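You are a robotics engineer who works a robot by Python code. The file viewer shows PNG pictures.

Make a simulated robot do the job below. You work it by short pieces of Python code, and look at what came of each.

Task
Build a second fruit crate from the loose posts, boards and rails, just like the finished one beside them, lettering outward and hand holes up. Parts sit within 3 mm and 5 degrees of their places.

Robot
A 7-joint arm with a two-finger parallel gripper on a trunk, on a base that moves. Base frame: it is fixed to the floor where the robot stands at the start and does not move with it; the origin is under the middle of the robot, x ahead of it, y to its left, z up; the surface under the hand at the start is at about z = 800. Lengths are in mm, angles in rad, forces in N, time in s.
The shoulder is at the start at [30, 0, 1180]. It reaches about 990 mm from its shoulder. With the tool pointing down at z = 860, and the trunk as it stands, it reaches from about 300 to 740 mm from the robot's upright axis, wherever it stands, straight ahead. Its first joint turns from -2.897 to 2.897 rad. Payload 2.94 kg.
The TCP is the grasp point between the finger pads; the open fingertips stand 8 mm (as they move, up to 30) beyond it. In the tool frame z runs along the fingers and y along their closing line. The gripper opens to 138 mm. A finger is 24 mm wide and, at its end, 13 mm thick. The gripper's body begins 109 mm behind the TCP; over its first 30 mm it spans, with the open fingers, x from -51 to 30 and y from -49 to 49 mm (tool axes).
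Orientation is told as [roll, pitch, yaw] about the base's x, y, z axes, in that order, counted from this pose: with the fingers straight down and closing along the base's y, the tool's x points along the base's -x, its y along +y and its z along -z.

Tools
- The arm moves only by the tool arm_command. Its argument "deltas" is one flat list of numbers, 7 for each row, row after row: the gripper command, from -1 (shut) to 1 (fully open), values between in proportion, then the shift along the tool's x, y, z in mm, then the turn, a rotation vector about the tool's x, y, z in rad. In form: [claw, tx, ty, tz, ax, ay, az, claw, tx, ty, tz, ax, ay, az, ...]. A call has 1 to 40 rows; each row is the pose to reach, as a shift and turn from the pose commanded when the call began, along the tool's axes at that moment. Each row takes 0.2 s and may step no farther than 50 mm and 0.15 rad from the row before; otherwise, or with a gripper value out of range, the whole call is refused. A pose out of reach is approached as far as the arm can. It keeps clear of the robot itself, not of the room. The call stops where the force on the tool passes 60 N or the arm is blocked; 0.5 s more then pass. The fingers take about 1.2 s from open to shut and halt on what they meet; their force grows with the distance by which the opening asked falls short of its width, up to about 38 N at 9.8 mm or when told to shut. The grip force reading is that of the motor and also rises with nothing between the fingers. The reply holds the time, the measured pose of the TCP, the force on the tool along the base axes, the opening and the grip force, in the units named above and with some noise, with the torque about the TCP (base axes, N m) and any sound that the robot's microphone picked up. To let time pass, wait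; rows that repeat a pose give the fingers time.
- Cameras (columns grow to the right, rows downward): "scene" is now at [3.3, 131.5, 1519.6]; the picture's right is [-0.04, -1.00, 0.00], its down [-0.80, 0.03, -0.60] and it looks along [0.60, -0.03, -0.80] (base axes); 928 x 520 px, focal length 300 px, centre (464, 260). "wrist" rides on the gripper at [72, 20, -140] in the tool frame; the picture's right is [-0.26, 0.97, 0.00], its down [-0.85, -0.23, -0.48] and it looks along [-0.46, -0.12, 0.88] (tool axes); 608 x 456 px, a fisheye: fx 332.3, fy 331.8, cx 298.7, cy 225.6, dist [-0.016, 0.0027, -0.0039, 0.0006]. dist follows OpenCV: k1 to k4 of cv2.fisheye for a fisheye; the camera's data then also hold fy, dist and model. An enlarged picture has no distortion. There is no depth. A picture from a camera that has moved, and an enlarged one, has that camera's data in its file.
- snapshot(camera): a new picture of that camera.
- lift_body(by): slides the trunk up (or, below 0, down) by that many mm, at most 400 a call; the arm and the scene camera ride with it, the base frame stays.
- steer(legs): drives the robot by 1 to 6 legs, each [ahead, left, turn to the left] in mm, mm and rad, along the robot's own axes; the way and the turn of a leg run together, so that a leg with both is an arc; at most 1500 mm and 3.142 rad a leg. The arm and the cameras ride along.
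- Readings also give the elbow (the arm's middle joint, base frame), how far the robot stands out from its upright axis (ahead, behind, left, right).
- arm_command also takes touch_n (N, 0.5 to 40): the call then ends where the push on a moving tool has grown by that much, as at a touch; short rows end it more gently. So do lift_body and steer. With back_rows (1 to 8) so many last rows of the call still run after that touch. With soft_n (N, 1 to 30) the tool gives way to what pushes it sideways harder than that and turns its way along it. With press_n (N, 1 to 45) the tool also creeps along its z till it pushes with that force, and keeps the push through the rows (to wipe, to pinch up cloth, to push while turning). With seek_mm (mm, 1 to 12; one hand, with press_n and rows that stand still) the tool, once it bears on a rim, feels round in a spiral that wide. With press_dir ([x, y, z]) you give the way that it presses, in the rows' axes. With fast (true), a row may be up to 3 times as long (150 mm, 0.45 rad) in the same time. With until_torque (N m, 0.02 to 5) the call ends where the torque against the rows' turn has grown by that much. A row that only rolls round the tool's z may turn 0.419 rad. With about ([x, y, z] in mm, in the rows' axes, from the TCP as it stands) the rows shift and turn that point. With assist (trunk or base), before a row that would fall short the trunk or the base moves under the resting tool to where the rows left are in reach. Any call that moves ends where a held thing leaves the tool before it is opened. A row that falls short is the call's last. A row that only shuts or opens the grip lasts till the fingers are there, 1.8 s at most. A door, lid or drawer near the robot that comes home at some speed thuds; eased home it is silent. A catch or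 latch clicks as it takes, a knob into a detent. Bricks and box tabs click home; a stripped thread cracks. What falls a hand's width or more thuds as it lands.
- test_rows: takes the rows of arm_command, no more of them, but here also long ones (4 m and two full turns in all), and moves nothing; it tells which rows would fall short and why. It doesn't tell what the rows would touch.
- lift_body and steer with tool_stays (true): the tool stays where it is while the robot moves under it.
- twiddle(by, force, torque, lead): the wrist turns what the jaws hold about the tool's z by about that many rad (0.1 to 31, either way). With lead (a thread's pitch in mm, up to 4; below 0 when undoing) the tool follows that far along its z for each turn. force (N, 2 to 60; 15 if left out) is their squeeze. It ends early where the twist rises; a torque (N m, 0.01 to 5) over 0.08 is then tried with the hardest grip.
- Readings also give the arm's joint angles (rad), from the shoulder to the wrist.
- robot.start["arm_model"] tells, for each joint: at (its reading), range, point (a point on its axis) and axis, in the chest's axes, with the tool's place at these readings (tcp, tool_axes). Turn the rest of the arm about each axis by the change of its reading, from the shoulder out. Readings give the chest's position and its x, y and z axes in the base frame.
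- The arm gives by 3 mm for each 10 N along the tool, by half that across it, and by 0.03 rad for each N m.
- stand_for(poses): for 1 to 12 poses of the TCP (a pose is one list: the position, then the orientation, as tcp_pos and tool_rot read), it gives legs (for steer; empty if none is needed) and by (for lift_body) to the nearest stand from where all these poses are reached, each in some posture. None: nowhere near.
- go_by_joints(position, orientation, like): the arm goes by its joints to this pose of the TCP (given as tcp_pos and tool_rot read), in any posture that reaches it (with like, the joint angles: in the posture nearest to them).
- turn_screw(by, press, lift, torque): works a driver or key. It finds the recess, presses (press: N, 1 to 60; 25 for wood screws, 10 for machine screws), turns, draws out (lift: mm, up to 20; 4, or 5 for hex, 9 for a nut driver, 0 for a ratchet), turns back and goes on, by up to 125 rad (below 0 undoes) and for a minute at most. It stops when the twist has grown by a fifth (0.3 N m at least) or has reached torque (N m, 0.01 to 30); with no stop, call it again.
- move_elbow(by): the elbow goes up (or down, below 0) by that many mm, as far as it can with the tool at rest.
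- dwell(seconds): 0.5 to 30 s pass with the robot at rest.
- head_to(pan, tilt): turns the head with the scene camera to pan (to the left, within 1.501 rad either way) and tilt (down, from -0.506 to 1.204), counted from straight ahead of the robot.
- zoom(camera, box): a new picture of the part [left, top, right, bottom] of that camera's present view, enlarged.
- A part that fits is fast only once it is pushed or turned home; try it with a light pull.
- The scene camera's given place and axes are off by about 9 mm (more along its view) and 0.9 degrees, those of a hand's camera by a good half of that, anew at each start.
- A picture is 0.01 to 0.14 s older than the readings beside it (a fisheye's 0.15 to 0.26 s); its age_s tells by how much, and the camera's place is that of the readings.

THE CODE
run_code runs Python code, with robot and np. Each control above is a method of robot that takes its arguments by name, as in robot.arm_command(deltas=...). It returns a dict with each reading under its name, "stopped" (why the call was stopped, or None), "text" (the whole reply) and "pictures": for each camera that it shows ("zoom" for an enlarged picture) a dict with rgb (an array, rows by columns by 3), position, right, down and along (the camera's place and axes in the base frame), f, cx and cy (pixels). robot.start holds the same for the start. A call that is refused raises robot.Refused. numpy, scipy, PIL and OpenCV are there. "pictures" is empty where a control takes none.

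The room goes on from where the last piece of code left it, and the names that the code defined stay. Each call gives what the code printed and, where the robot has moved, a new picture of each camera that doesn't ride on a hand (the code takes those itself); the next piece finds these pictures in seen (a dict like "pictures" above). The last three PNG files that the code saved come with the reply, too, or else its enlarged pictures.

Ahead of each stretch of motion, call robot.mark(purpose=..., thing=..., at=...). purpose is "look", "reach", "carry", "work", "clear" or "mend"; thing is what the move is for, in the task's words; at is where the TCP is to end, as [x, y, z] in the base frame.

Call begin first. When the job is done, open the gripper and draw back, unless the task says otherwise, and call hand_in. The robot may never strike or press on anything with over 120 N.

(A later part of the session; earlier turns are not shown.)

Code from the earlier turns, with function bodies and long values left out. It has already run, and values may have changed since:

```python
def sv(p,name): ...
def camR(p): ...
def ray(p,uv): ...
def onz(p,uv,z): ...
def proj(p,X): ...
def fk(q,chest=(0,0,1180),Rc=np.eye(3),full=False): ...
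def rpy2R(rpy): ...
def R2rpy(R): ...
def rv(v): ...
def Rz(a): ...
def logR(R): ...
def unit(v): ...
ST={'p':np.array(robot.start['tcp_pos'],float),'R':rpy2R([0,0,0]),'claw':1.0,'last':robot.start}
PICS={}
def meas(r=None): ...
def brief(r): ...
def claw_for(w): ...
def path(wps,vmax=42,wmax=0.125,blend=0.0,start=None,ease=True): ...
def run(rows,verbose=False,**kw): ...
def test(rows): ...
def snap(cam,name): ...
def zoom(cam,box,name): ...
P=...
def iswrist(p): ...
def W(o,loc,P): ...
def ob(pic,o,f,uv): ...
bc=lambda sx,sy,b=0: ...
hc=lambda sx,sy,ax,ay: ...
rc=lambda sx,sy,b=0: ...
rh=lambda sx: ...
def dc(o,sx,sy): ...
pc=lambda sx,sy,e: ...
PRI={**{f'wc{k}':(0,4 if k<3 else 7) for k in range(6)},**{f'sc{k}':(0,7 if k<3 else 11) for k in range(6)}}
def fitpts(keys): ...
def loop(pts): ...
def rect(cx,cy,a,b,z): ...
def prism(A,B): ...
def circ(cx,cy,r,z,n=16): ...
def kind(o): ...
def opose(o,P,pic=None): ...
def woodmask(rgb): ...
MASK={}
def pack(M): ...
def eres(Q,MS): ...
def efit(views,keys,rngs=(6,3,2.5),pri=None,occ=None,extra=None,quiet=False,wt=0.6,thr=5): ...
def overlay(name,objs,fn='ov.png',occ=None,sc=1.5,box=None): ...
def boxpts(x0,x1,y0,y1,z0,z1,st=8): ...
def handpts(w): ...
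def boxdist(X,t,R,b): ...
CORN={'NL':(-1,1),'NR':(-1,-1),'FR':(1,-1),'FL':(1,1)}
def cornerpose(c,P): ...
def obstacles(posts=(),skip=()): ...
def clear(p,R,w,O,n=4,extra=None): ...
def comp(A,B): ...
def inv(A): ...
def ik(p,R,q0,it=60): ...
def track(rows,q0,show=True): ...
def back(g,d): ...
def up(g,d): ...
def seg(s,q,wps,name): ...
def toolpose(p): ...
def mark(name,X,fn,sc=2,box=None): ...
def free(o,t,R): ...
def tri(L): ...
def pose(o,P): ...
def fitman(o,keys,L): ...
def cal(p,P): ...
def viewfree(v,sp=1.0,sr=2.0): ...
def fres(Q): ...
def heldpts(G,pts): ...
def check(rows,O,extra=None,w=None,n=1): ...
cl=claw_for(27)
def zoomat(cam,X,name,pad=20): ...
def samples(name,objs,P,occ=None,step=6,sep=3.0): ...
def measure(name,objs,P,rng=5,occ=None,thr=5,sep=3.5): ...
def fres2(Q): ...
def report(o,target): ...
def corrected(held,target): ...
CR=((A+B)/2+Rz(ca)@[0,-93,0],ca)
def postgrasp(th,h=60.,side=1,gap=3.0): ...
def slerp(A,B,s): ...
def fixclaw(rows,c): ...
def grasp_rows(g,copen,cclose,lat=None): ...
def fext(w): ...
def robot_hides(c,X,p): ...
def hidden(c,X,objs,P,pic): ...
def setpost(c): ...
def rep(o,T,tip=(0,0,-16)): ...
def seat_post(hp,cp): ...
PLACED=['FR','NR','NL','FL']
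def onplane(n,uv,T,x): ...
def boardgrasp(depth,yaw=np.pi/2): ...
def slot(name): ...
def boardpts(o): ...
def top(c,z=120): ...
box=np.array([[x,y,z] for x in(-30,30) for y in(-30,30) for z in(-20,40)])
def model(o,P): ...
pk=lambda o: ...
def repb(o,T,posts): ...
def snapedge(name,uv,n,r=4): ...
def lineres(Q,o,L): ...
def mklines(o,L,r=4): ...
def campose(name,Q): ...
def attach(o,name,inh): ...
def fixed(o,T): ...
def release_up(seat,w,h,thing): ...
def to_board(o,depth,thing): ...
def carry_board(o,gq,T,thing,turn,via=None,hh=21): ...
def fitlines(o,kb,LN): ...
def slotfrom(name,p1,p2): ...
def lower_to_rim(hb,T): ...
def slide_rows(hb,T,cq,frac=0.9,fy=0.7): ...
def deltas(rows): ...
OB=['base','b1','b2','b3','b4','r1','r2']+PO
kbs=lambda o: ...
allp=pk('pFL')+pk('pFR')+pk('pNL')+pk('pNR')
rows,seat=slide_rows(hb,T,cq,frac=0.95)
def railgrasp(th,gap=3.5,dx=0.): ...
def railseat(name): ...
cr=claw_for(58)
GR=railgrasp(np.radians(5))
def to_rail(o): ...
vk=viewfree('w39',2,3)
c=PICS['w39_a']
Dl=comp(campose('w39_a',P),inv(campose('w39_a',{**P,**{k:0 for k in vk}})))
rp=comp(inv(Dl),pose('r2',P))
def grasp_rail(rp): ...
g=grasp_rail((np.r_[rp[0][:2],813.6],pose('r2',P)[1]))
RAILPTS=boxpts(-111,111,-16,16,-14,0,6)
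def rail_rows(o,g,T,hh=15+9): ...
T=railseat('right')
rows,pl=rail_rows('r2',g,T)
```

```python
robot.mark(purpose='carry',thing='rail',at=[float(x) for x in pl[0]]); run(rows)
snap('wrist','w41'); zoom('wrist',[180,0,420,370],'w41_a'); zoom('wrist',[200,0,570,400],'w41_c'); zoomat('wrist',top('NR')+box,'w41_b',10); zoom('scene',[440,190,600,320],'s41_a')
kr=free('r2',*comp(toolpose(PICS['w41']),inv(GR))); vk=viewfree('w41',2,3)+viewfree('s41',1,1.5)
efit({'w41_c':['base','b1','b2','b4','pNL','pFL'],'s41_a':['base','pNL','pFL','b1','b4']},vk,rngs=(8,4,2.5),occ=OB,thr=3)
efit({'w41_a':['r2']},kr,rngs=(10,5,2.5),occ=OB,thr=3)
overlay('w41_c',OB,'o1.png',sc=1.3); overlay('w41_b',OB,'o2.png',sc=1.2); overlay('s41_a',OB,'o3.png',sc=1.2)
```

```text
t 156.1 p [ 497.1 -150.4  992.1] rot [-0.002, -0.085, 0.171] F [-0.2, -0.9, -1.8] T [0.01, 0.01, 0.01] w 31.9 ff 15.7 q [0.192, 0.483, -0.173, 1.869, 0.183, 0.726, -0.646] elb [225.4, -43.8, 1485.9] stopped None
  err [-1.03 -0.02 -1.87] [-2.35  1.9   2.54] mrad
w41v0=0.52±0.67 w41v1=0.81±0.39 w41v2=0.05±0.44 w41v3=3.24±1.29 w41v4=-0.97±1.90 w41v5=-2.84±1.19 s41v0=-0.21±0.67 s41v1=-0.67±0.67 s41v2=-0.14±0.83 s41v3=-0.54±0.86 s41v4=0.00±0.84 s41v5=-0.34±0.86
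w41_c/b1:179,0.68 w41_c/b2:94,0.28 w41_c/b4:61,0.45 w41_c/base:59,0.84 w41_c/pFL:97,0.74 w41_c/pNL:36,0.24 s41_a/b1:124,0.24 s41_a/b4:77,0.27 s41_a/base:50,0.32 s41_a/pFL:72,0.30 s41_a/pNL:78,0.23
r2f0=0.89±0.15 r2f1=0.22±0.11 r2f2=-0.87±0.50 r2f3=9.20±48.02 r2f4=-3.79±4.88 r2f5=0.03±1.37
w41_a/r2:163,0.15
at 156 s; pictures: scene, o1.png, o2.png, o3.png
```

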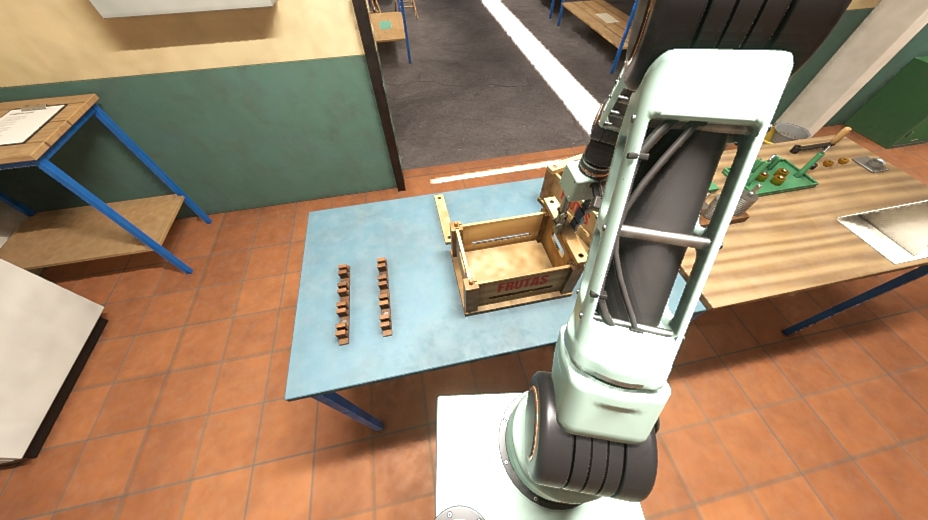

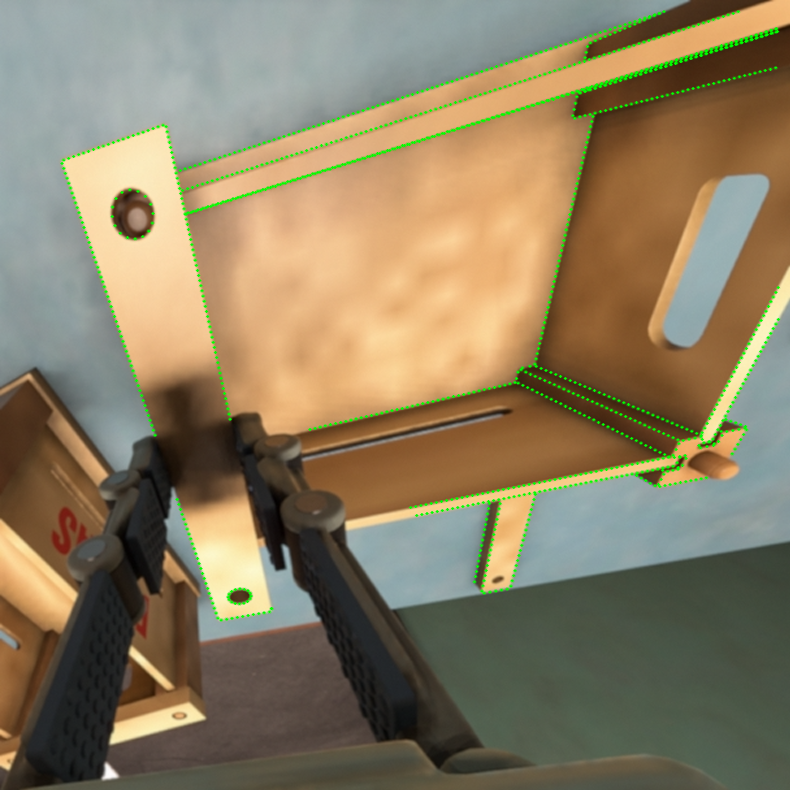

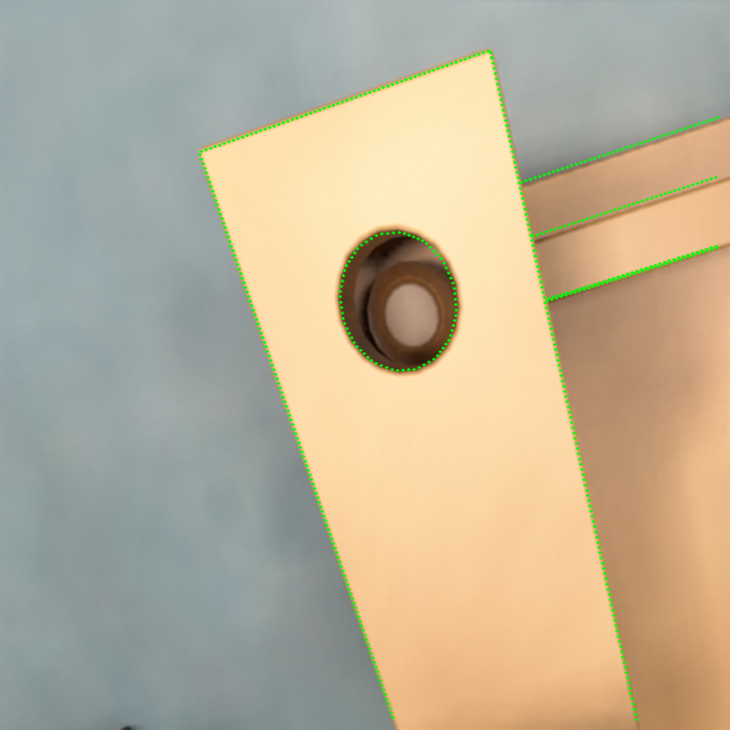

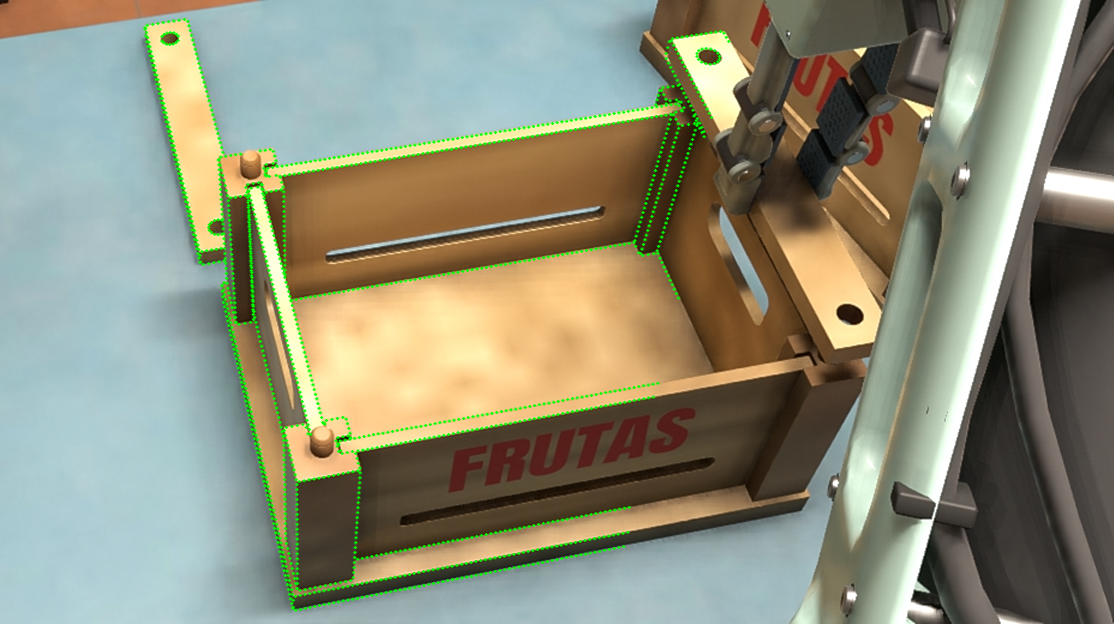

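```python
PICS['s41_a']['auto']=False; MASK['s41_a']=[[(635,0),(928,0),(928,520),(665,520),(725,300),(745,130),(700,170),(625,185),(590,165),(600,80)]]
PRI.update({'r2f3':(0,8),'r1f3':(0,8)})
for o in('b1',):
    t,R=opose(o,P); free(o,t,R)
    for k,s in enumerate([0.6,0.8,0.3,2,6,4]): PRI[f'{o}f{k}']=(0,s)
def pinres(Q,name,post,uv): t,R=opose(post,Q); return (proj(cal(PICS[name],Q),t+R@[0,0,133])[0]-uv)/1.5
efit({'w41_c':['base','b1','b2','b4','pNL','pFL','r2'],'w41_a':['r2'],'w41_b':['r2','base','b1'],'s41_a':['base','pNL','pFL','pNR','pFR','b1','b2','b4','r2','r1']},vk+kr+allp+kbs('b1')+kbs('b2')+kbs('b4'),rngs=(4,2.5),occ=OB,thr=3,extra=lambda Q:pinres(Q,'w41_b','pNR',(343.3,261.7)))
print(pinres(P,'w41_b','pNR',(343.3,261.7)))
def repr_(o,T):
    h=report(o,T)
    for s in(1,-1): print(' hole',s,T[1].T@(h[0]+h[1]@[s*93.1,0,0]-T[0])-[s*93.1,0,0])
    return h
T=railseat('right'); hr=repr_('r2',T); overlay('s41_a',OB,'o3.png',sc=2,box=(500,0,800,460))
```

```text
w41v0=0.33±0.38 w41v1=0.36±0.33 w41v2=-0.74±0.33 w41v3=3.59±1.19 w41v4=-2.59±1.19 w41v5=-0.56±0.95 s41v0=-0.41±0.64 s41v1=0.09±0.60 s41v2=-0.01±0.48 s41v3=0.16±0.70 s41v4=0.25±0.73 s41v5=1.09±0.63 r2f0=-0.16±0.17 r2f1=-0.04±0.23 r2f2=-0.51±0.34 r2f3=0.99±6.63 r2f4=-2.58±1.69 r2f5=-3.06±0.96 pFLf0=-0.13±0.20 pFLf1=0.10±0.17 pFLf5=-2.08±7.97 pFRf0=0.17±0.21 pFRf1=-0.11±0.23 pFRf5=-6.77±10.37 pNLf0=-0.05±0.18 pNLf1=-0.14±0.16 pNLf5=-2.53±7.58 pNRf0=0.02±0.16 pNRf1=-0.17±0.20 pNRf5=0.72±8.42 b1f0=0.65±0.14 b1f1=0.00±0.80 b1f2=-0.03±0.23 b1f4=2.65±1.78 b1f5=-0.90±0.88 b2f0=-0.25±0.30 b2f1=-0.04±0.70 b2f2=-0.05±0.27 b2f4=-0.87±5.94 b2f5=-0.38±2.07 b4f0=-0.16±0.20 b4f1=0.03±0.77 b4f2=-0.02±0.21 b4f4=2.67±2.20 b4f5=-3.16±2.17
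w41_c/b1:131,0.49 w41_c/b2:67,0.14 w41_c/b4:60,0.13 w41_c/base:57,0.15 w41_c/pFL:97,0.69 w41_c/pNL:35,0.42 w41_c/r2:132,0.25 w41_a/r2:162,0.23 w41_b/b1:38,0.22 w41_b/base:29,0.18 w41_b/r2:266,0.36 s41_a/b1:181,0.16 s41_a/b2:87,0.13 s41_a/b4:78,0.16 s41_a/base:78,0.10 s41_a/pFL:72,0.18 s41_a/pFR:59,0.33 s41_a/pNL:79,0.16 s41_a/pNR:74,0.14 s41_a/r1:55,0.12 s41_a/r2:136,0.19
[0.63 0.01]
r2 offset in target frame [-1.04  0.58 23.32] rot mrad [-2.04 -1.83 -2.4 ] | base axes [-1.12  0.4  23.32]
 hole 1 [-1.04  0.36 23.49]
 hole -1 [-1.04  0.8  23.15]
at 156 s; pictures: o3.png
```

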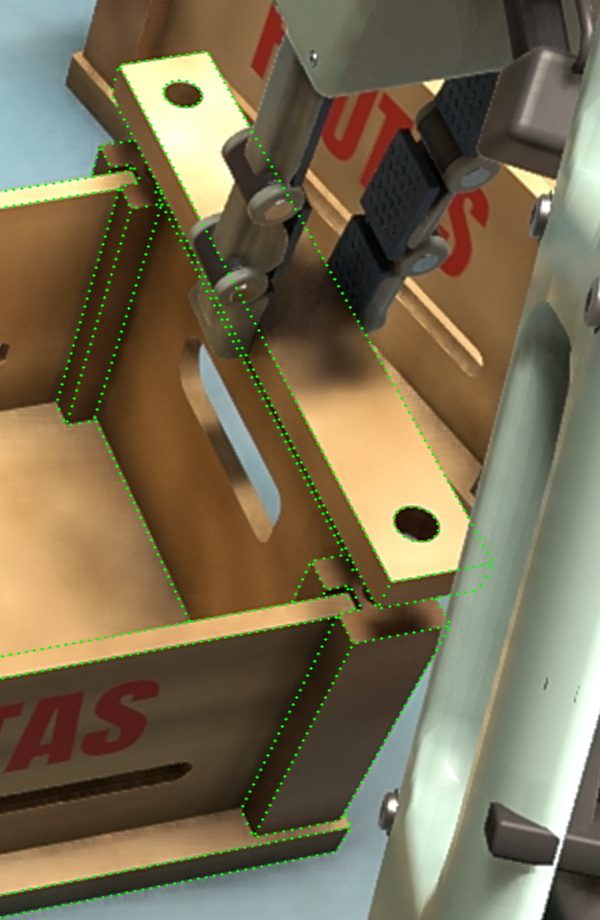

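```python
def seat_rail(hr,T):
    T2=(T[0],slerp(hr[1],T[1],0.5)); seat=corrected(hr,T2); d0=ST['p'][2]-seat[0][2]
    rows=[(*up(seat,d),cl) for d in(d0-2.5,d0-6,14,12,10,8,5.5,3,1,-0.3,-1.3)]
    robot.mark(purpose='carry',thing='rail',at=[float(x) for x in seat[0]]); run(rows,touch_n=8); print(seat[0]); return seat
seat=seat_rail(hr,T)
zoomat('wrist',top('NR')+box,'w42_b',10); zoom('scene',[520,185,600,300],'s42_a');
```

```text
t 158.5 p [ 499.  -150.4  968.8] rot [-0.002, -0.085, 0.171] F [-0.7, -0.9, 3.1] T [0.01, 0.03, 0.01] w 31.9 ff 15.6 q [0.201, 0.531, -0.161, 1.876, 0.195, 0.675, -0.656] elb [235.9, -46.9, 1476.7] stopped None
  err [-0.27  0.4  -0.55] [-3.2   0.82  1.34] mrad
[ 499.27 -150.8   970.65]
at 159 s; pictures: scene, w42_b.png, s42_a.png
```

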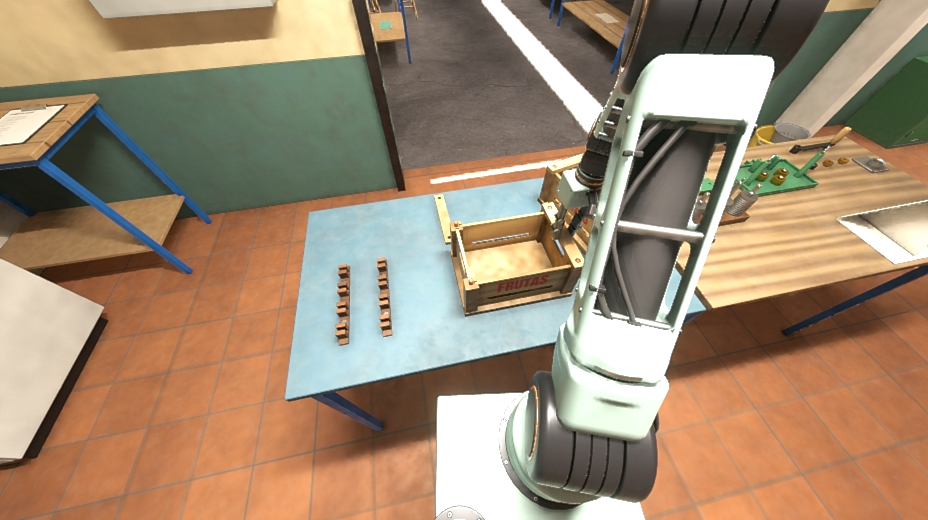

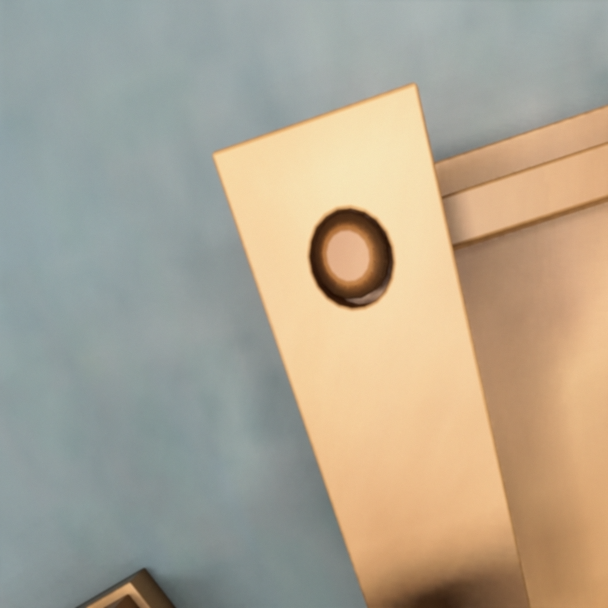

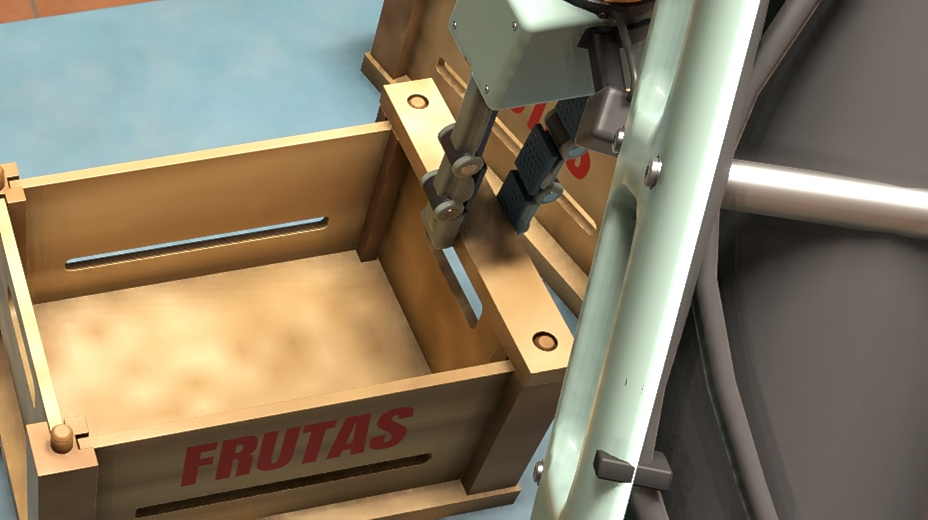

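```python
fixed('r2',T)
release_up(seat,58,32,'rail')
rp=(pose('r1',P)[0]+[0.5,-0.3,0.1],pose('r1',P)[1]); g=comp(rp,GR); p0=ST['p']
rows=path([(np.r_[p0[:2]*0.8+g[0][:2]*0.2,1015],slerp(ST['R'],g[1],0.2),cr),(np.r_[g[0][:2]-[14,14],1008],g[1],cr),(*up(g,110),cr),(*up(g,40),cr)],blend=1.2,vmax=42,ease=True)
rows=rows[:-2]; last=rows[-1]; print(last[0]-g[0])
h=last[0][2]-g[0][2]; rows+=[(*up(g,d),cr) for d in np.array([0.62,0.34,0.14,0.03,0,0])*h]
rows=fixclaw(rows,cr)
m=check(rows,obstacles(PLACED,skip=['r1'])); track(rows,ST['last']['joint angles']); tr=test(rows); print(np.array([x[0] for x in rows]))
```

```text
t 159.5 p [ 500.5 -148.7 1000.3] rot [-0.002, -0.087, 0.171] F [0.0, -0.1, -0.3] T [-0.01, -0.03, 0.0] w 58.8 ff 0.0 q [0.192, 0.475, -0.173, 1.854, 0.176, 0.749, -0.639] elb [220.5, -43.8, 1485.3] stopped None
  err [ 1.23  2.1  -2.35] [-2.86 -1.15  1.34] mrad
[-0.06 -0.06 81.18]
0:25.3f/r2 1:29.5f/r2 2:34.3f/r2 3:46.9f/r2 4:48.9f/b2 5:55.7f/b2 6:65.6f/FL 7:82.9f/FL 8:106.8f/FL 9:122.8f/FL 10:118.6c/FLpin 11:82.2c/FLpin 12:54.4f/table 13:31.7f/table 14:15.4f/table 15:6.5f/table 16:4.1f/table 17:4.1f/table
 maxerr 0.0 end q [-0.3   1.27 -0.13  0.84  0.14  0.95  0.  ] elbow [ 368.     99.42 1252.47] margin [2.56 0.78 2.39 0.73 2.69 0.88 2.39]
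every row is in reach
[[ 504.75 -142.23 1004.31]
 [ 521.18 -116.52 1009.27]
 [ 543.19  -81.79 1013.96]
 [ 565.13  -46.43 1013.82]
 [ 587.07  -10.95 1012.79]
 [ 609.     24.52 1011.76]
 [ 630.93   60.   1010.73]
 [ 652.86   95.47 1009.7 ]
 [ 674.66  130.67 1008.28]
 [ 691.35  155.64  992.15]
 [ 700.03  165.06  954.35]
 [ 703.1   168.13  913.5 ]
 [ 703.16  168.19  882.65]
 [ 703.16  168.19  859.92]
 [ 703.16  168.19  843.69]
 [ 703.16  168.19  834.76]
 [ 703.16  168.19  832.32]
 [ 703.16  168.19  832.32]]
at 160 s; pictures: scene
```

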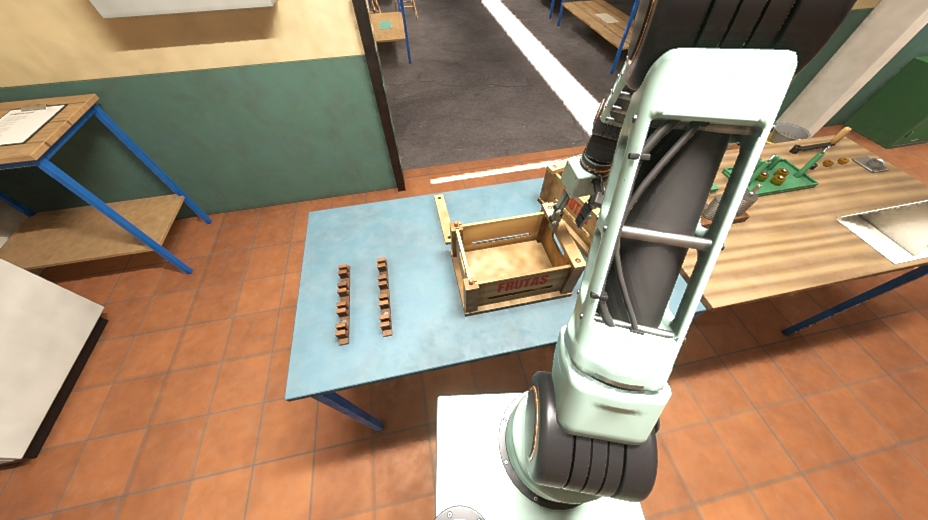

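```python
robot.mark(purpose='reach',thing='rail',at=[float(x) for x in g[0]])
run(rows+[(*g,cl)]); snap('wrist','w43')
T=railseat('left'); rows,pl=rail_rows('r1',g,T)
```

```text
t 163.9 p [702.4 169.6 831.4] rot [-0.001, -0.083, 0.187] F [-0.4, 0.9, -0.4] T [-0.07, 0.03, -0.01] w 32.1 ff 15.4 q [-0.298, 1.274, -0.12, 0.841, 0.136, 0.949, 0.007] elb [371.4, 99.2, 1254.5] stopped None
  err [-0.76  1.41 -0.92] [-1.77  4.01  2.66] mrad
0:9.3h/table 1:33.9h/FL 2:31.6h/FL 3:28.0h/FL 4:28.1h/FL 5:25.3h/FLpin 6:22.7h/FLpin 7:23.4h/FLpin 8:24.1h/FLpin 9:24.8h/FLpin 10:24.2h/FLpin 11:13.6h/FLpin 12:7.7h/FLpin 13:7.7h/FLpin 14:7.7h/FLpin 15:7.7h/FLpin
 maxerr 0.0 end q [-0.4   0.36 -0.16  2.06  0.08  0.64  0.02] elbow [ 177.61   56.81 1504.03] margin [2.46 0.8  2.4  0.51 2.73 0.88 2.98]
every row is in reach
at 164 s; pictures: scene, w43.png
```

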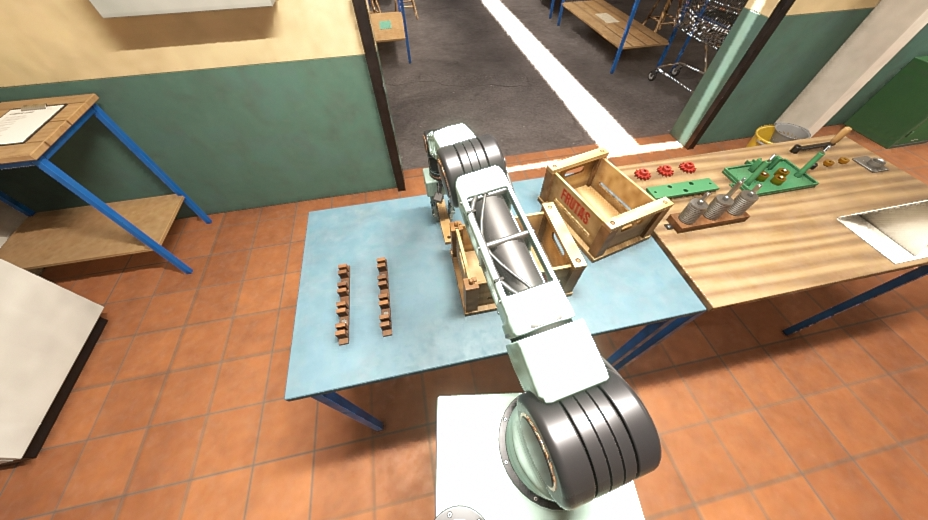

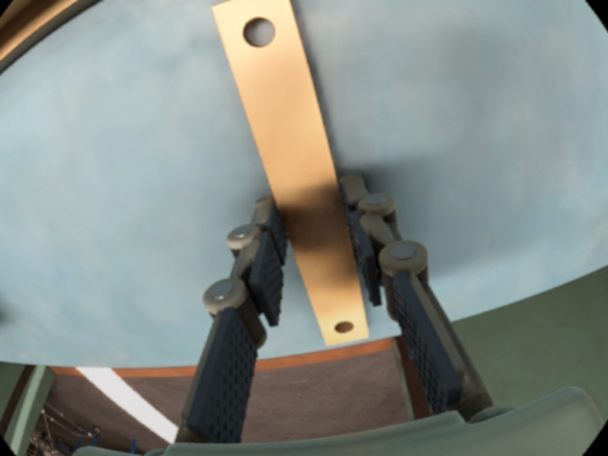

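```python
pl=comp(T,GR); hov=up(pl,24); zc=hov[0][2]+20
rows=path([(g[0]+[0,0,60],g[1],cl),(np.r_[g[0][:2]-[3,1],zc],g[1],cl),(np.r_[hov[0][:2]+unit(g[0][:2]-hov[0][:2])*16,zc-2],pl[1],cl),(*hov,cl)],blend=1.0,vmax=40); rows+=[rows[-1]]*3
m=check(rows,obstacles(PLACED,skip=['r1']),heldpts(GR,RAILPTS)); tr=test(rows); assert m>5 and 'every row' in tr['text']
robot.mark(purpose='carry',thing='rail',at=[float(x) for x in pl[0]]); run(rows)
snap('wrist','w44'); zoom('wrist',[180,0,420,370],'w44_a'); zoom('wrist',[40,0,420,400],'w44_c'); zoomat('wrist',top('NL')+box,'w44_b',10); zoom('scene',[430,195,530,320],'s44_a')
kr=free('r1',*comp(toolpose(PICS['w44']),inv(GR))); vk=viewfree('w44',2,3)+viewfree('s44',1,1.5)
efit({'w44_c':['base','b1','b2','b3','pNR','pFR','r2']},vk,rngs=(8,4,2.5),occ=OB,thr=3)
efit({'w44_a':['r1']},kr,rngs=(10,5,2.5),occ=OB,thr=3)
overlay('w44_c',OB,'o1.png',sc=1.3); overlay('w44_b',OB,'o2.png',sc=1); overlay('s44_a',OB,'o3.png',sc=1)
```

```text
0:8.6h/table 1:34.8h/table 2:34.8h/FL 3:33.9h/FL 4:33.8h/FL 5:41.9h/FLpin 6:27.5h/FLpin 7:27.0h/FLpin 8:26.7h/FLpin 9:26.4h/FLpin 10:26.1h/FLpin 11:24.3h/FLpin 12:13.4h/FLpin 13:7.7h/FLpin 14:7.7h/FLpin 15:7.7h/FLpin 16:7.7h/FLpin
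every row is in reach
t 167.4 p [454.  111.8 992.3] rot [-0.001, -0.086, 0.168] F [-0.4, 0.8, 0.2] T [0.04, 0.01, -0.02] w 32.1 ff 15.3 q [-0.422, 0.372, -0.183, 2.063, 0.096, 0.63, 0.01] elb [178.8, 62.3, 1503.2] stopped None
  err [ 0.31 -0.31 -1.67] [-1.19  1.08  1.25] mrad
w44v0=-1.66±0.70 w44v1=-0.45±0.49 w44v2=-0.68±0.39 w44v3=0.68±1.29 w44v4=3.33±1.75 w44v5=1.00±1.32 s44v0=0.00±1.00 s44v1=0.00±1.00 s44v2=0.00±1.00 s44v3=0.00±1.50 s44v4=0.00±1.50 s44v5=0.00±1.50
w44_c/b1:60,0.35 w44_c/b2:38,0.28 w44_c/b3:26,0.32 w44_c/base:37,0.10 w44_c/pFR:55,1.05 w44_c/pNR:48,0.31 w44_c/r2:143,0.35
r1f0=-1.64±0.15 r1f1=-0.86±0.07 r1f2=-1.25±0.31 r1f3=0.47±7.74 r1f4=-17.21±3.90 r1f5=1.07±0.95
w44_a/r1:209,0.23
at 167 s; pictures: scene, o1.png, o2.png, o3.png
```

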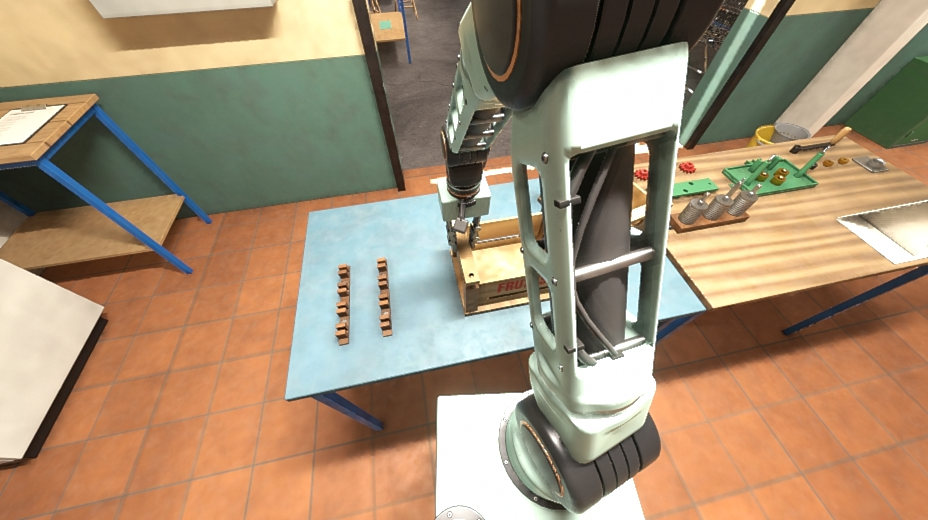

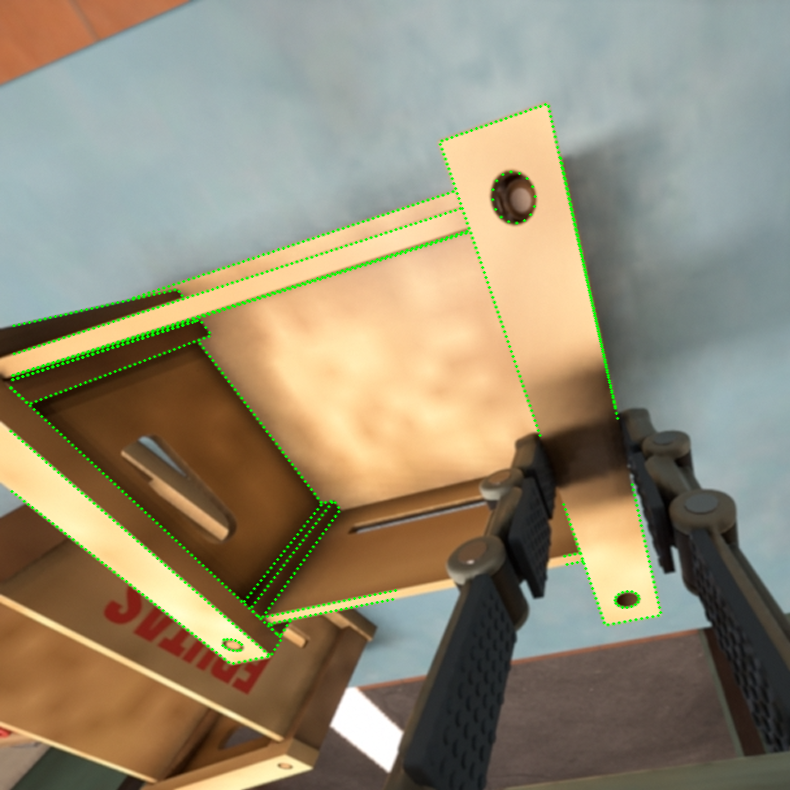

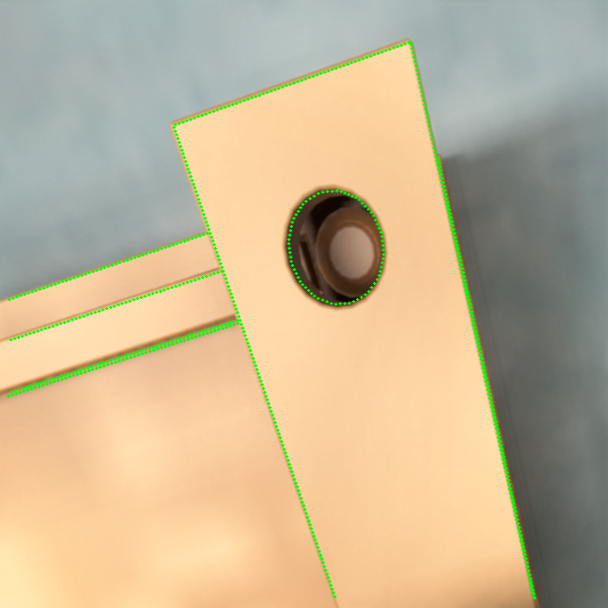

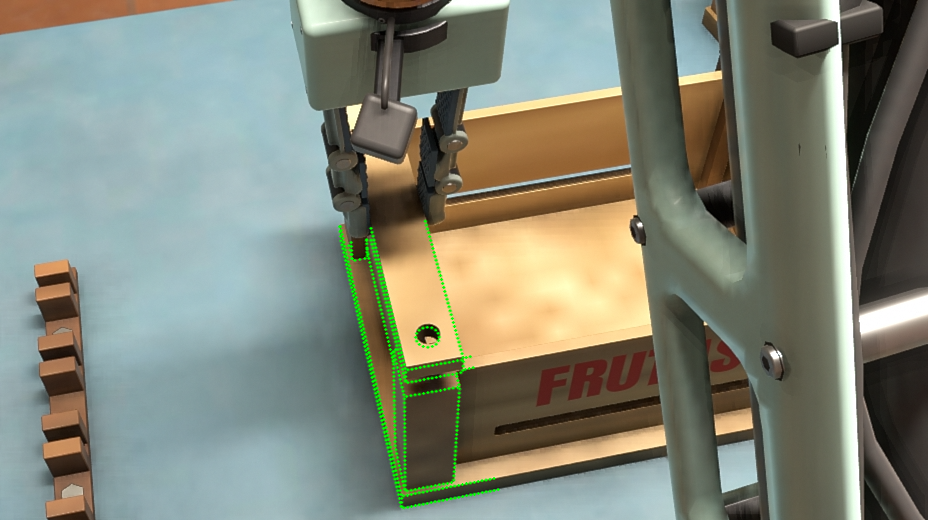

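```python
PICS['s44_a']['auto']=False; MASK['s44_a']=[[(285,0),(515,0),(470,160),(448,230),(340,243),(315,120)],[(600,0),(928,0),(928,520),(665,520),(625,230)]]
efit({'w44_c':['base','b1','b2','b3','pNR','r2','r1'],'w44_a':['r1'],'w44_b':['r1','b1'],'s44_a':['base','pNL','b1','b2','r1']},vk+kr+pk('pNL')+kbs('b1'),rngs=(5,3,2.5),occ=OB,thr=3,extra=lambda Q:pinres(Q,'w44_b','pNL',(351.5,252)))
print(pinres(P,'w44_b','pNL',(351.5,252)))
T=railseat('left'); hr=repr_('r1',T); overlay('s44_a',OB,'o3.png',sc=2.5,box=(300,190,560,520))
```

```text
w44v0=-1.66±0.41 w44v1=1.00±0.39 w44v2=-0.55±0.30 w44v3=3.66±1.20 w44v4=3.01±1.32 w44v5=3.84±1.15 s44v0=-0.20±0.72 s44v1=0.12±0.71 s44v2=0.24±0.65 s44v3=-0.03±0.88 s44v4=-0.21±0.98 s44v5=-0.37±1.18 r1f0=-0.81±0.21 r1f1=-1.12±0.25 r1f2=-0.82±0.35 r1f3=2.29±6.89 r1f4=-14.78±2.01 r1f5=-0.45±1.10 pNLf0=-0.04±0.21 pNLf1=-0.07±0.18 pNLf5=0.12±8.18 b1f0=0.45±0.15 b1f1=-0.00±0.80 b1f2=-0.19±0.25 b1f4=0.13±5.99 b1f5=-3.15±1.31
w44_c/b1:96,0.69 w44_c/b2:38,0.26 w44_c/b3:26,0.22 w44_c/base:71,0.11 w44_c/pNR:49,0.31 w44_c/r1:163,0.37 w44_c/r2:145,0.29 w44_a/r1:219,0.34 w44_b/b1:69,0.52 w44_b/r1:254,0.31 s44_a/b1:59,0.41 s44_a/b2:36,0.10 s44_a/base:43,0.06 s44_a/pNL:73,0.21 s44_a/r1:58,0.52
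[0.04 0.23]
r1 offset in target frame [-0.33 -0.3  22.01] rot mrad [ -0.18 -12.91   0.22] | base axes [-0.27 -0.35 22.01]
 hole 1 [-0.33 -0.28 23.21]
 hole -1 [-0.32 -0.32 20.81]
at 167 s; pictures: o3.png
```

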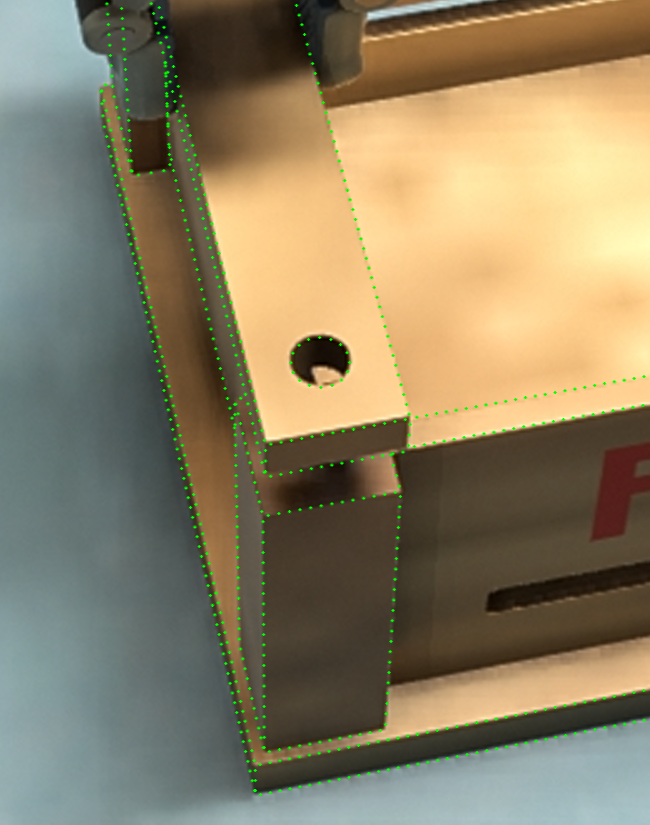

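```python
seat=seat_rail(hr,T)
zoomat('wrist',top('NL')+box,'w45_b',10); zoom('wrist',[290,270,400,380],'w45_c'); zoom('scene',[430,195,530,320],'s45_a');
```

```text
t 170.1 p [453.8 113.8 969.4] rot [-0.001, -0.08, 0.167] F [-0.2, -0.9, 0.6] T [-0.01, -0.09, 0.0] w 32.1 ff 15.4 q [-0.412, 0.419, -0.169, 2.07, 0.112, 0.579, 0.0] elb [193.8, 68.7, 1492.6] stopped None
  err [-0.29  1.31 -1.27] [-1.21  0.62  0.37] mrad
[454.09 112.49 971.97]
at 170 s; pictures: scene, w45_b.png, w45_c.png, s45_a.png
```

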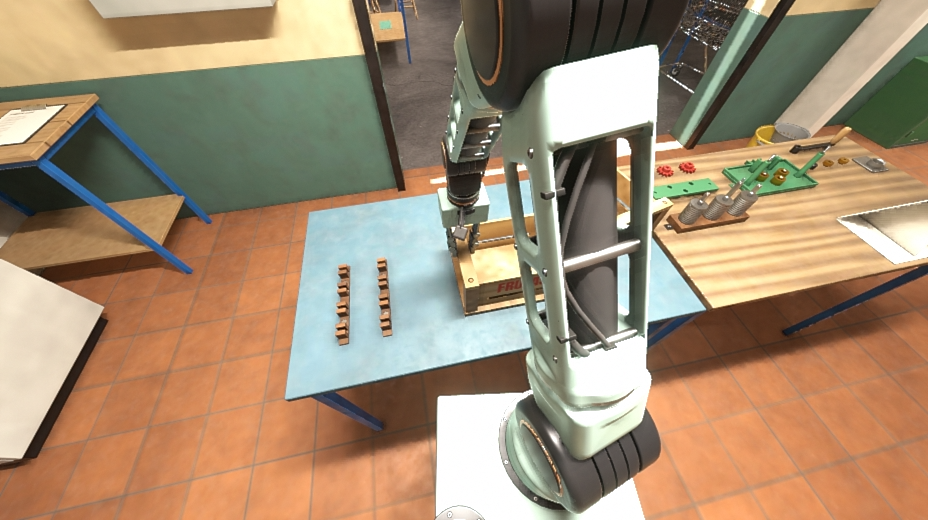

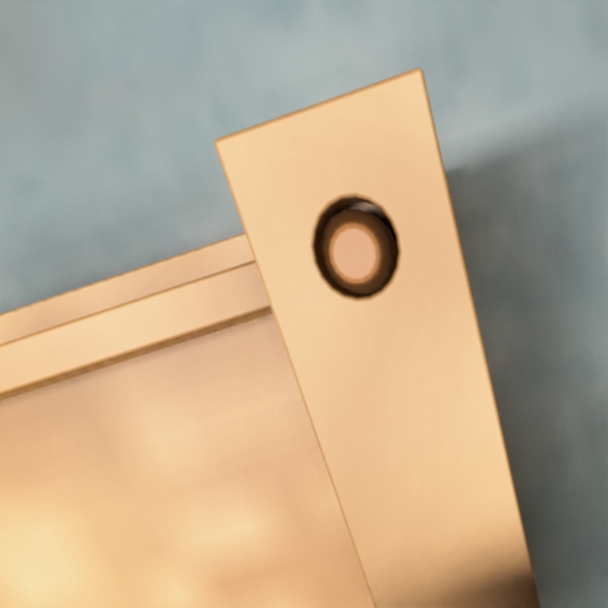

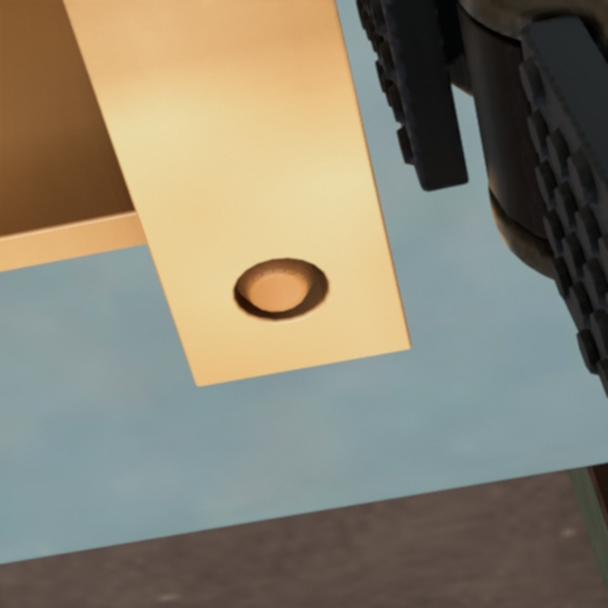

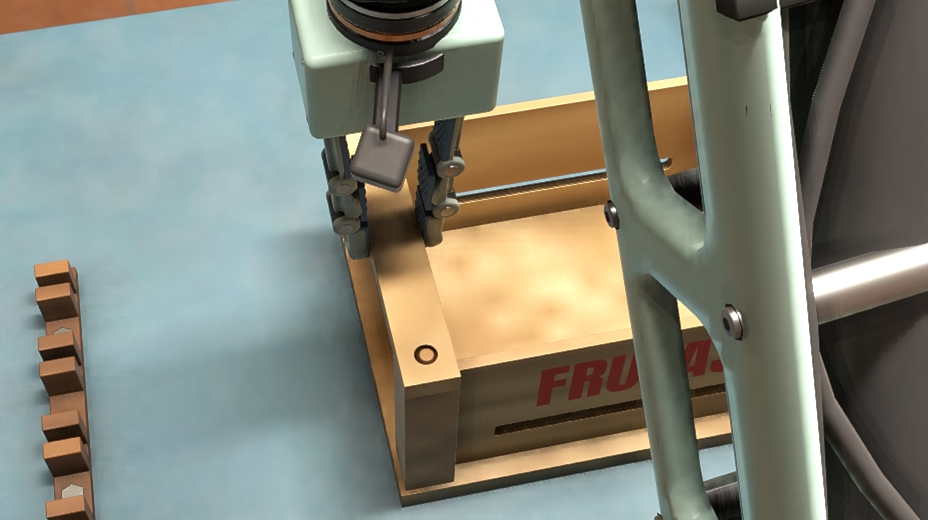

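```python
c=claw_for(60); end=(np.array([395,0,1125.]),rpy2R([0,0,0.17]))
rows=[(*seat,c)]+path([(*up(seat,55),c),(*end,1)],start=(*seat,c),blend=1.0,vmax=38)
rows=[(p,R,(c if i<3 else 1.0)) for i,(p,R,_) in enumerate(rows)]; rows+=[rows[-1]]*3
fixed('r1',T); m=check(rows,obstacles(PLACED)); tr=test(rows); assert m>5 and 'every row' in tr['text']
robot.mark(purpose='clear',thing='rail',at=[float(x) for x in end[0]]); run(rows)
snap('wrist','w46'); zoom('wrist',[120,60,500,400],'w46_a'); zoom('scene',[435,190,605,325],'s46_a');
```

```text
0:13.7f/r1 1:13.8f/r1 2:30.7f/r1 3:87.5f/r1 4:101.2f/r1 5:121.6f/r1 6:142.3f/NLpin 7:158.1f/NLpin 8:163.8f/NLpin 9:163.8f/NLpin 10:163.8f/NLpin 11:163.8f/NLpin
every row is in reach
t 172.6 p [ 394.4    1.3 1124.8] rot [-0.002, 0.0, 0.171] F [-0.8, 0.1, -0.3] T [-0.01, 0.01, 0.02] w 137.6 ff 0.0 q [-0.279, 0.033, -0.279, 2.061, 0.007, 1.051, -0.176] elb [75.4, 2.7, 1540.7] stopped None
  err [-0.6  1.3 -0.2] [-1.97 -0.34  1.  ] mrad
at 173 s; pictures: scene, w46.png, w46_a.png, s46_a.png
```

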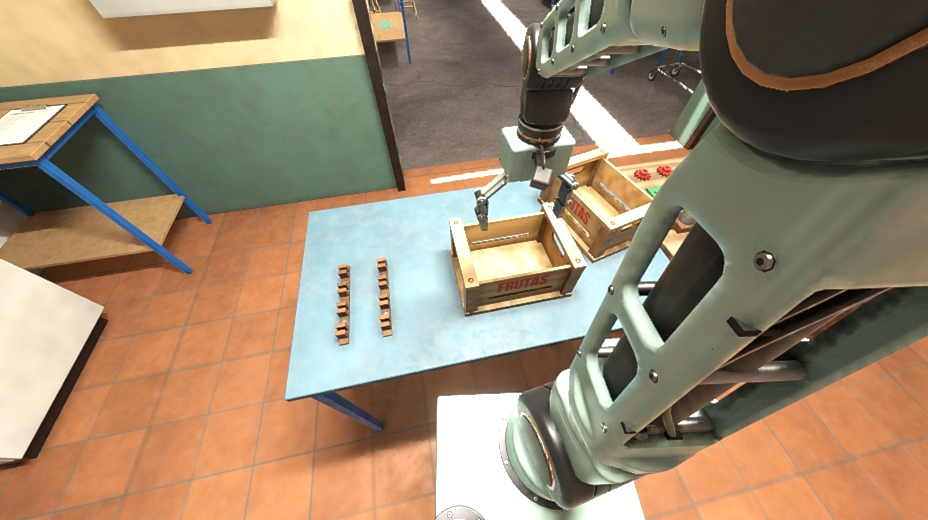

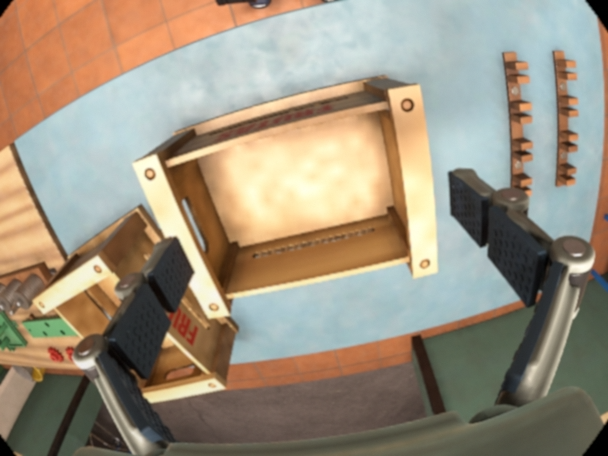

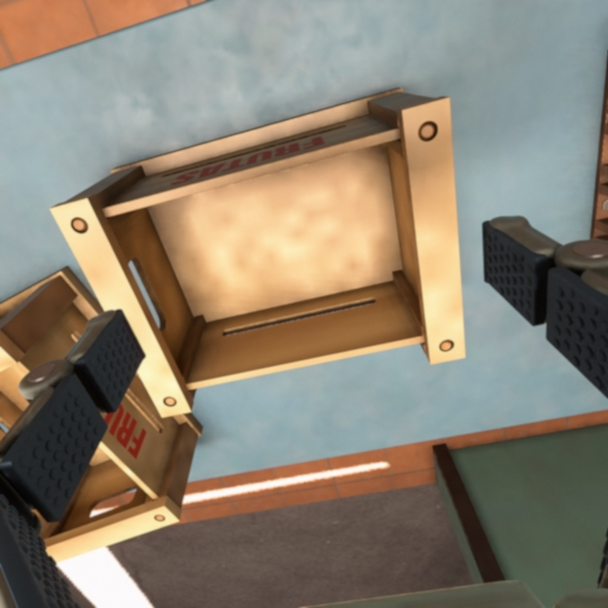

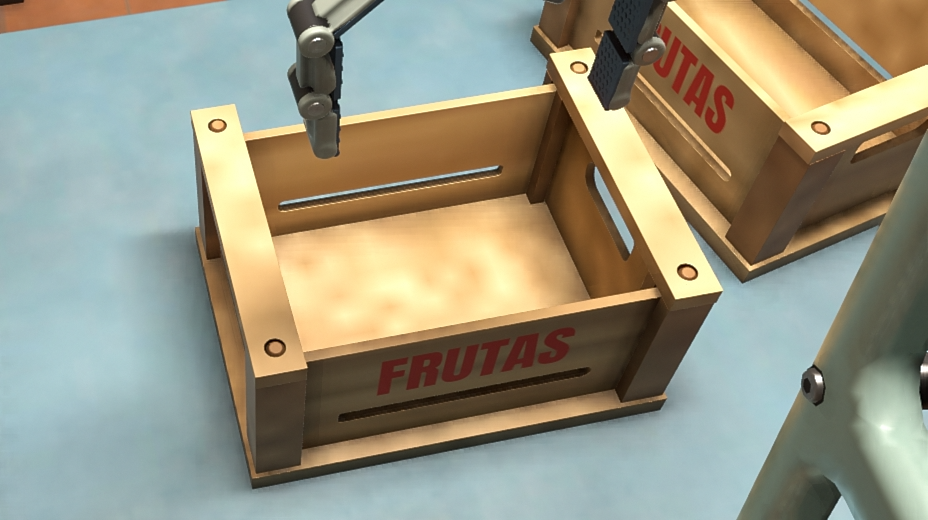

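```python
vk=viewfree('w46',2,3)+viewfree('s46',1,1.5)
PICS['s46_a']['auto']=False; MASK['s46_a']=[[(280,0),(395,0),(345,160),(305,162),(282,90)],[(605,0),(675,0),(670,70),(630,115),(585,110)],[(928,110),(928,520),(735,520)]]
PICS['w46_a']['auto']=False; MASK['w46_a']=[[(0,420),(20,370),(100,305),(128,305),(150,355),(60,608),(0,608)],[(478,215),(608,215),(608,420),(480,290)]]
keys=[]; NOM={}
for o,T in [('b1',slot('near')),('b2',slot('far')),('b3',slot('right')),('b4',slot('left')),('r2',(W('base',[0,-P['hy'],120+P['RT']],P),Rz(P['ba']))),('r1',(W('base',[0,P['hy'],120+P['RT']],P),Rz(P['ba'])))]+[('p'+c,cornerpose(c,P)) for c in CORN]:
    NOM[o]=T; ks=free(o,*T); keys+=ks
    for k,s in zip(ks,[3,3,3,20,20,30]): PRI[k]=(0,s)
parts=list(NOM)
efit({'w46_a':['base']+parts,'s46_a':['base']+parts},vk+keys,rngs=(4,2.5),occ=['base']+parts,thr=3,quiet=True)
for o in parts: print(o,'mm',np.array([P[f'{o}f{k}'] for k in range(3)]),'deg',np.degrees(np.array([P[f'{o}f{k}'] for k in(3,4,5)])/1000))
c=cal(PICS['s46_a'],P); print('finished crate pin now',onz(c,(821,128),P['zt']+152),'before',CR[0]+Rz(CR[1])@[-133,93,0])
overlay('s46_a',['base']+parts,'o1.png',sc=1.5)
```

```text
w46v0=-0.57±0.92 w46v1=-0.40±0.83 w46v2=0.60±0.79 w46v3=0.76±2.00 w46v4=-0.12±1.95 w46v5=1.55±1.49 s46v0=-0.07±0.80 s46v1=0.00±0.76 s46v2=-0.05±0.86 s46v3=-0.01±0.92 s46v4=0.04±0.95 s46v5=0.10±1.03 b1f0=0.42±0.57 b1f1=0.00±3.00 b1f2=-0.28±1.00 b1f3=1.39±6.74 b1f4=-2.79±18.56 b1f5=1.44±3.41 b2f0=-0.36±1.67 b2f1=-0.00±3.00 b2f2=0.18±1.93 b2f3=0.71±15.87 b2f4=-6.57±18.72 b2f5=1.28±13.48 b3f0=0.69±2.03 b3f1=0.00±3.00 b3f2=0.02±2.70 b3f3=-1.00±19.14 b3f4=-3.62±16.39 b3f5=4.11±11.06 b4f0=0.19±1.97 b4f1=0.00±3.00 b4f2=-0.03±2.97 b4f3=-0.08±19.89 b4f4=-0.97±16.15 b4f5=-1.03±17.17 r2f0=0.75±0.78 r2f1=-0.09±0.79 r2f2=0.45±1.15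 r2f3=-11.05±10.48 r2f4=0.45±4.13 r2f5=0.12±2.88 r1f0=0.01±0.62 r1f1=0.18±0.54 r1f2=0.15±0.93 r1f3=0.12±15.19 r1f4=-0.13±3.53 r1f5=-0.30±1.89 pNLf0=0.13±0.64 pNLf1=-0.10±0.97 pNLf2=0.20±1.91 pNLf3=2.13±10.77 pNLf4=1.30±5.40 pNLf5=1.27±12.15 pNRf0=0.19±1.06 pNRf1=-0.65±1.20 pNRf2=-0.50±1.86 pNRf3=-1.71±10.97 pNRf4=0.41±10.21 pNRf5=0.89±14.23 pFRf0=0.10±1.29 pFRf1=-0.78±1.72 pFRf2=0.26±2.30 pFRf3=-4.42±12.91 pFRf4=1.18±8.66 pFRf5=-4.95±20.76 pFLf0=-0.34±1.51 pFLf1=0.22±0.79 pFLf2=0.45±2.07 pFLf3=-1.22±8.46 pFLf4=1.04±18.21 pFLf5=-0.67±21.52
b1 mm [ 0.42  0.   -0.28] deg [ 0.08 -0.16  0.08]
b2 mm [-0.36 -0.    0.18] deg [ 0.04 -0.38  0.07]
b3 mm [0.69 0.   0.02] deg [-0.06 -0.21  0.24]
b4 mm [ 0.19  0.   -0.03] deg [-0.   -0.06 -0.06]
r2 mm [ 0.75 -0.09  0.45] deg [-0.63  0.03  0.01]
r1 mm [0.01 0.18 0.15] deg [ 0.01 -0.01 -0.02]
pNL mm [ 0.13 -0.1   0.2 ] deg [0.12 0.07 0.07]
pNR mm [ 0.19 -0.65 -0.5 ] deg [-0.1   0.02  0.05]
pFR mm [ 0.1  -0.78  0.26] deg [-0.25  0.07 -0.28]
pFL mm [-0.34  0.22  0.45] deg [-0.07  0.06 -0.04]
finished crate pin now [ 526.8  -289.09  951.78] before [ 526.25 -288.23  951.78]
at 173 s; pictures: o1.png
```

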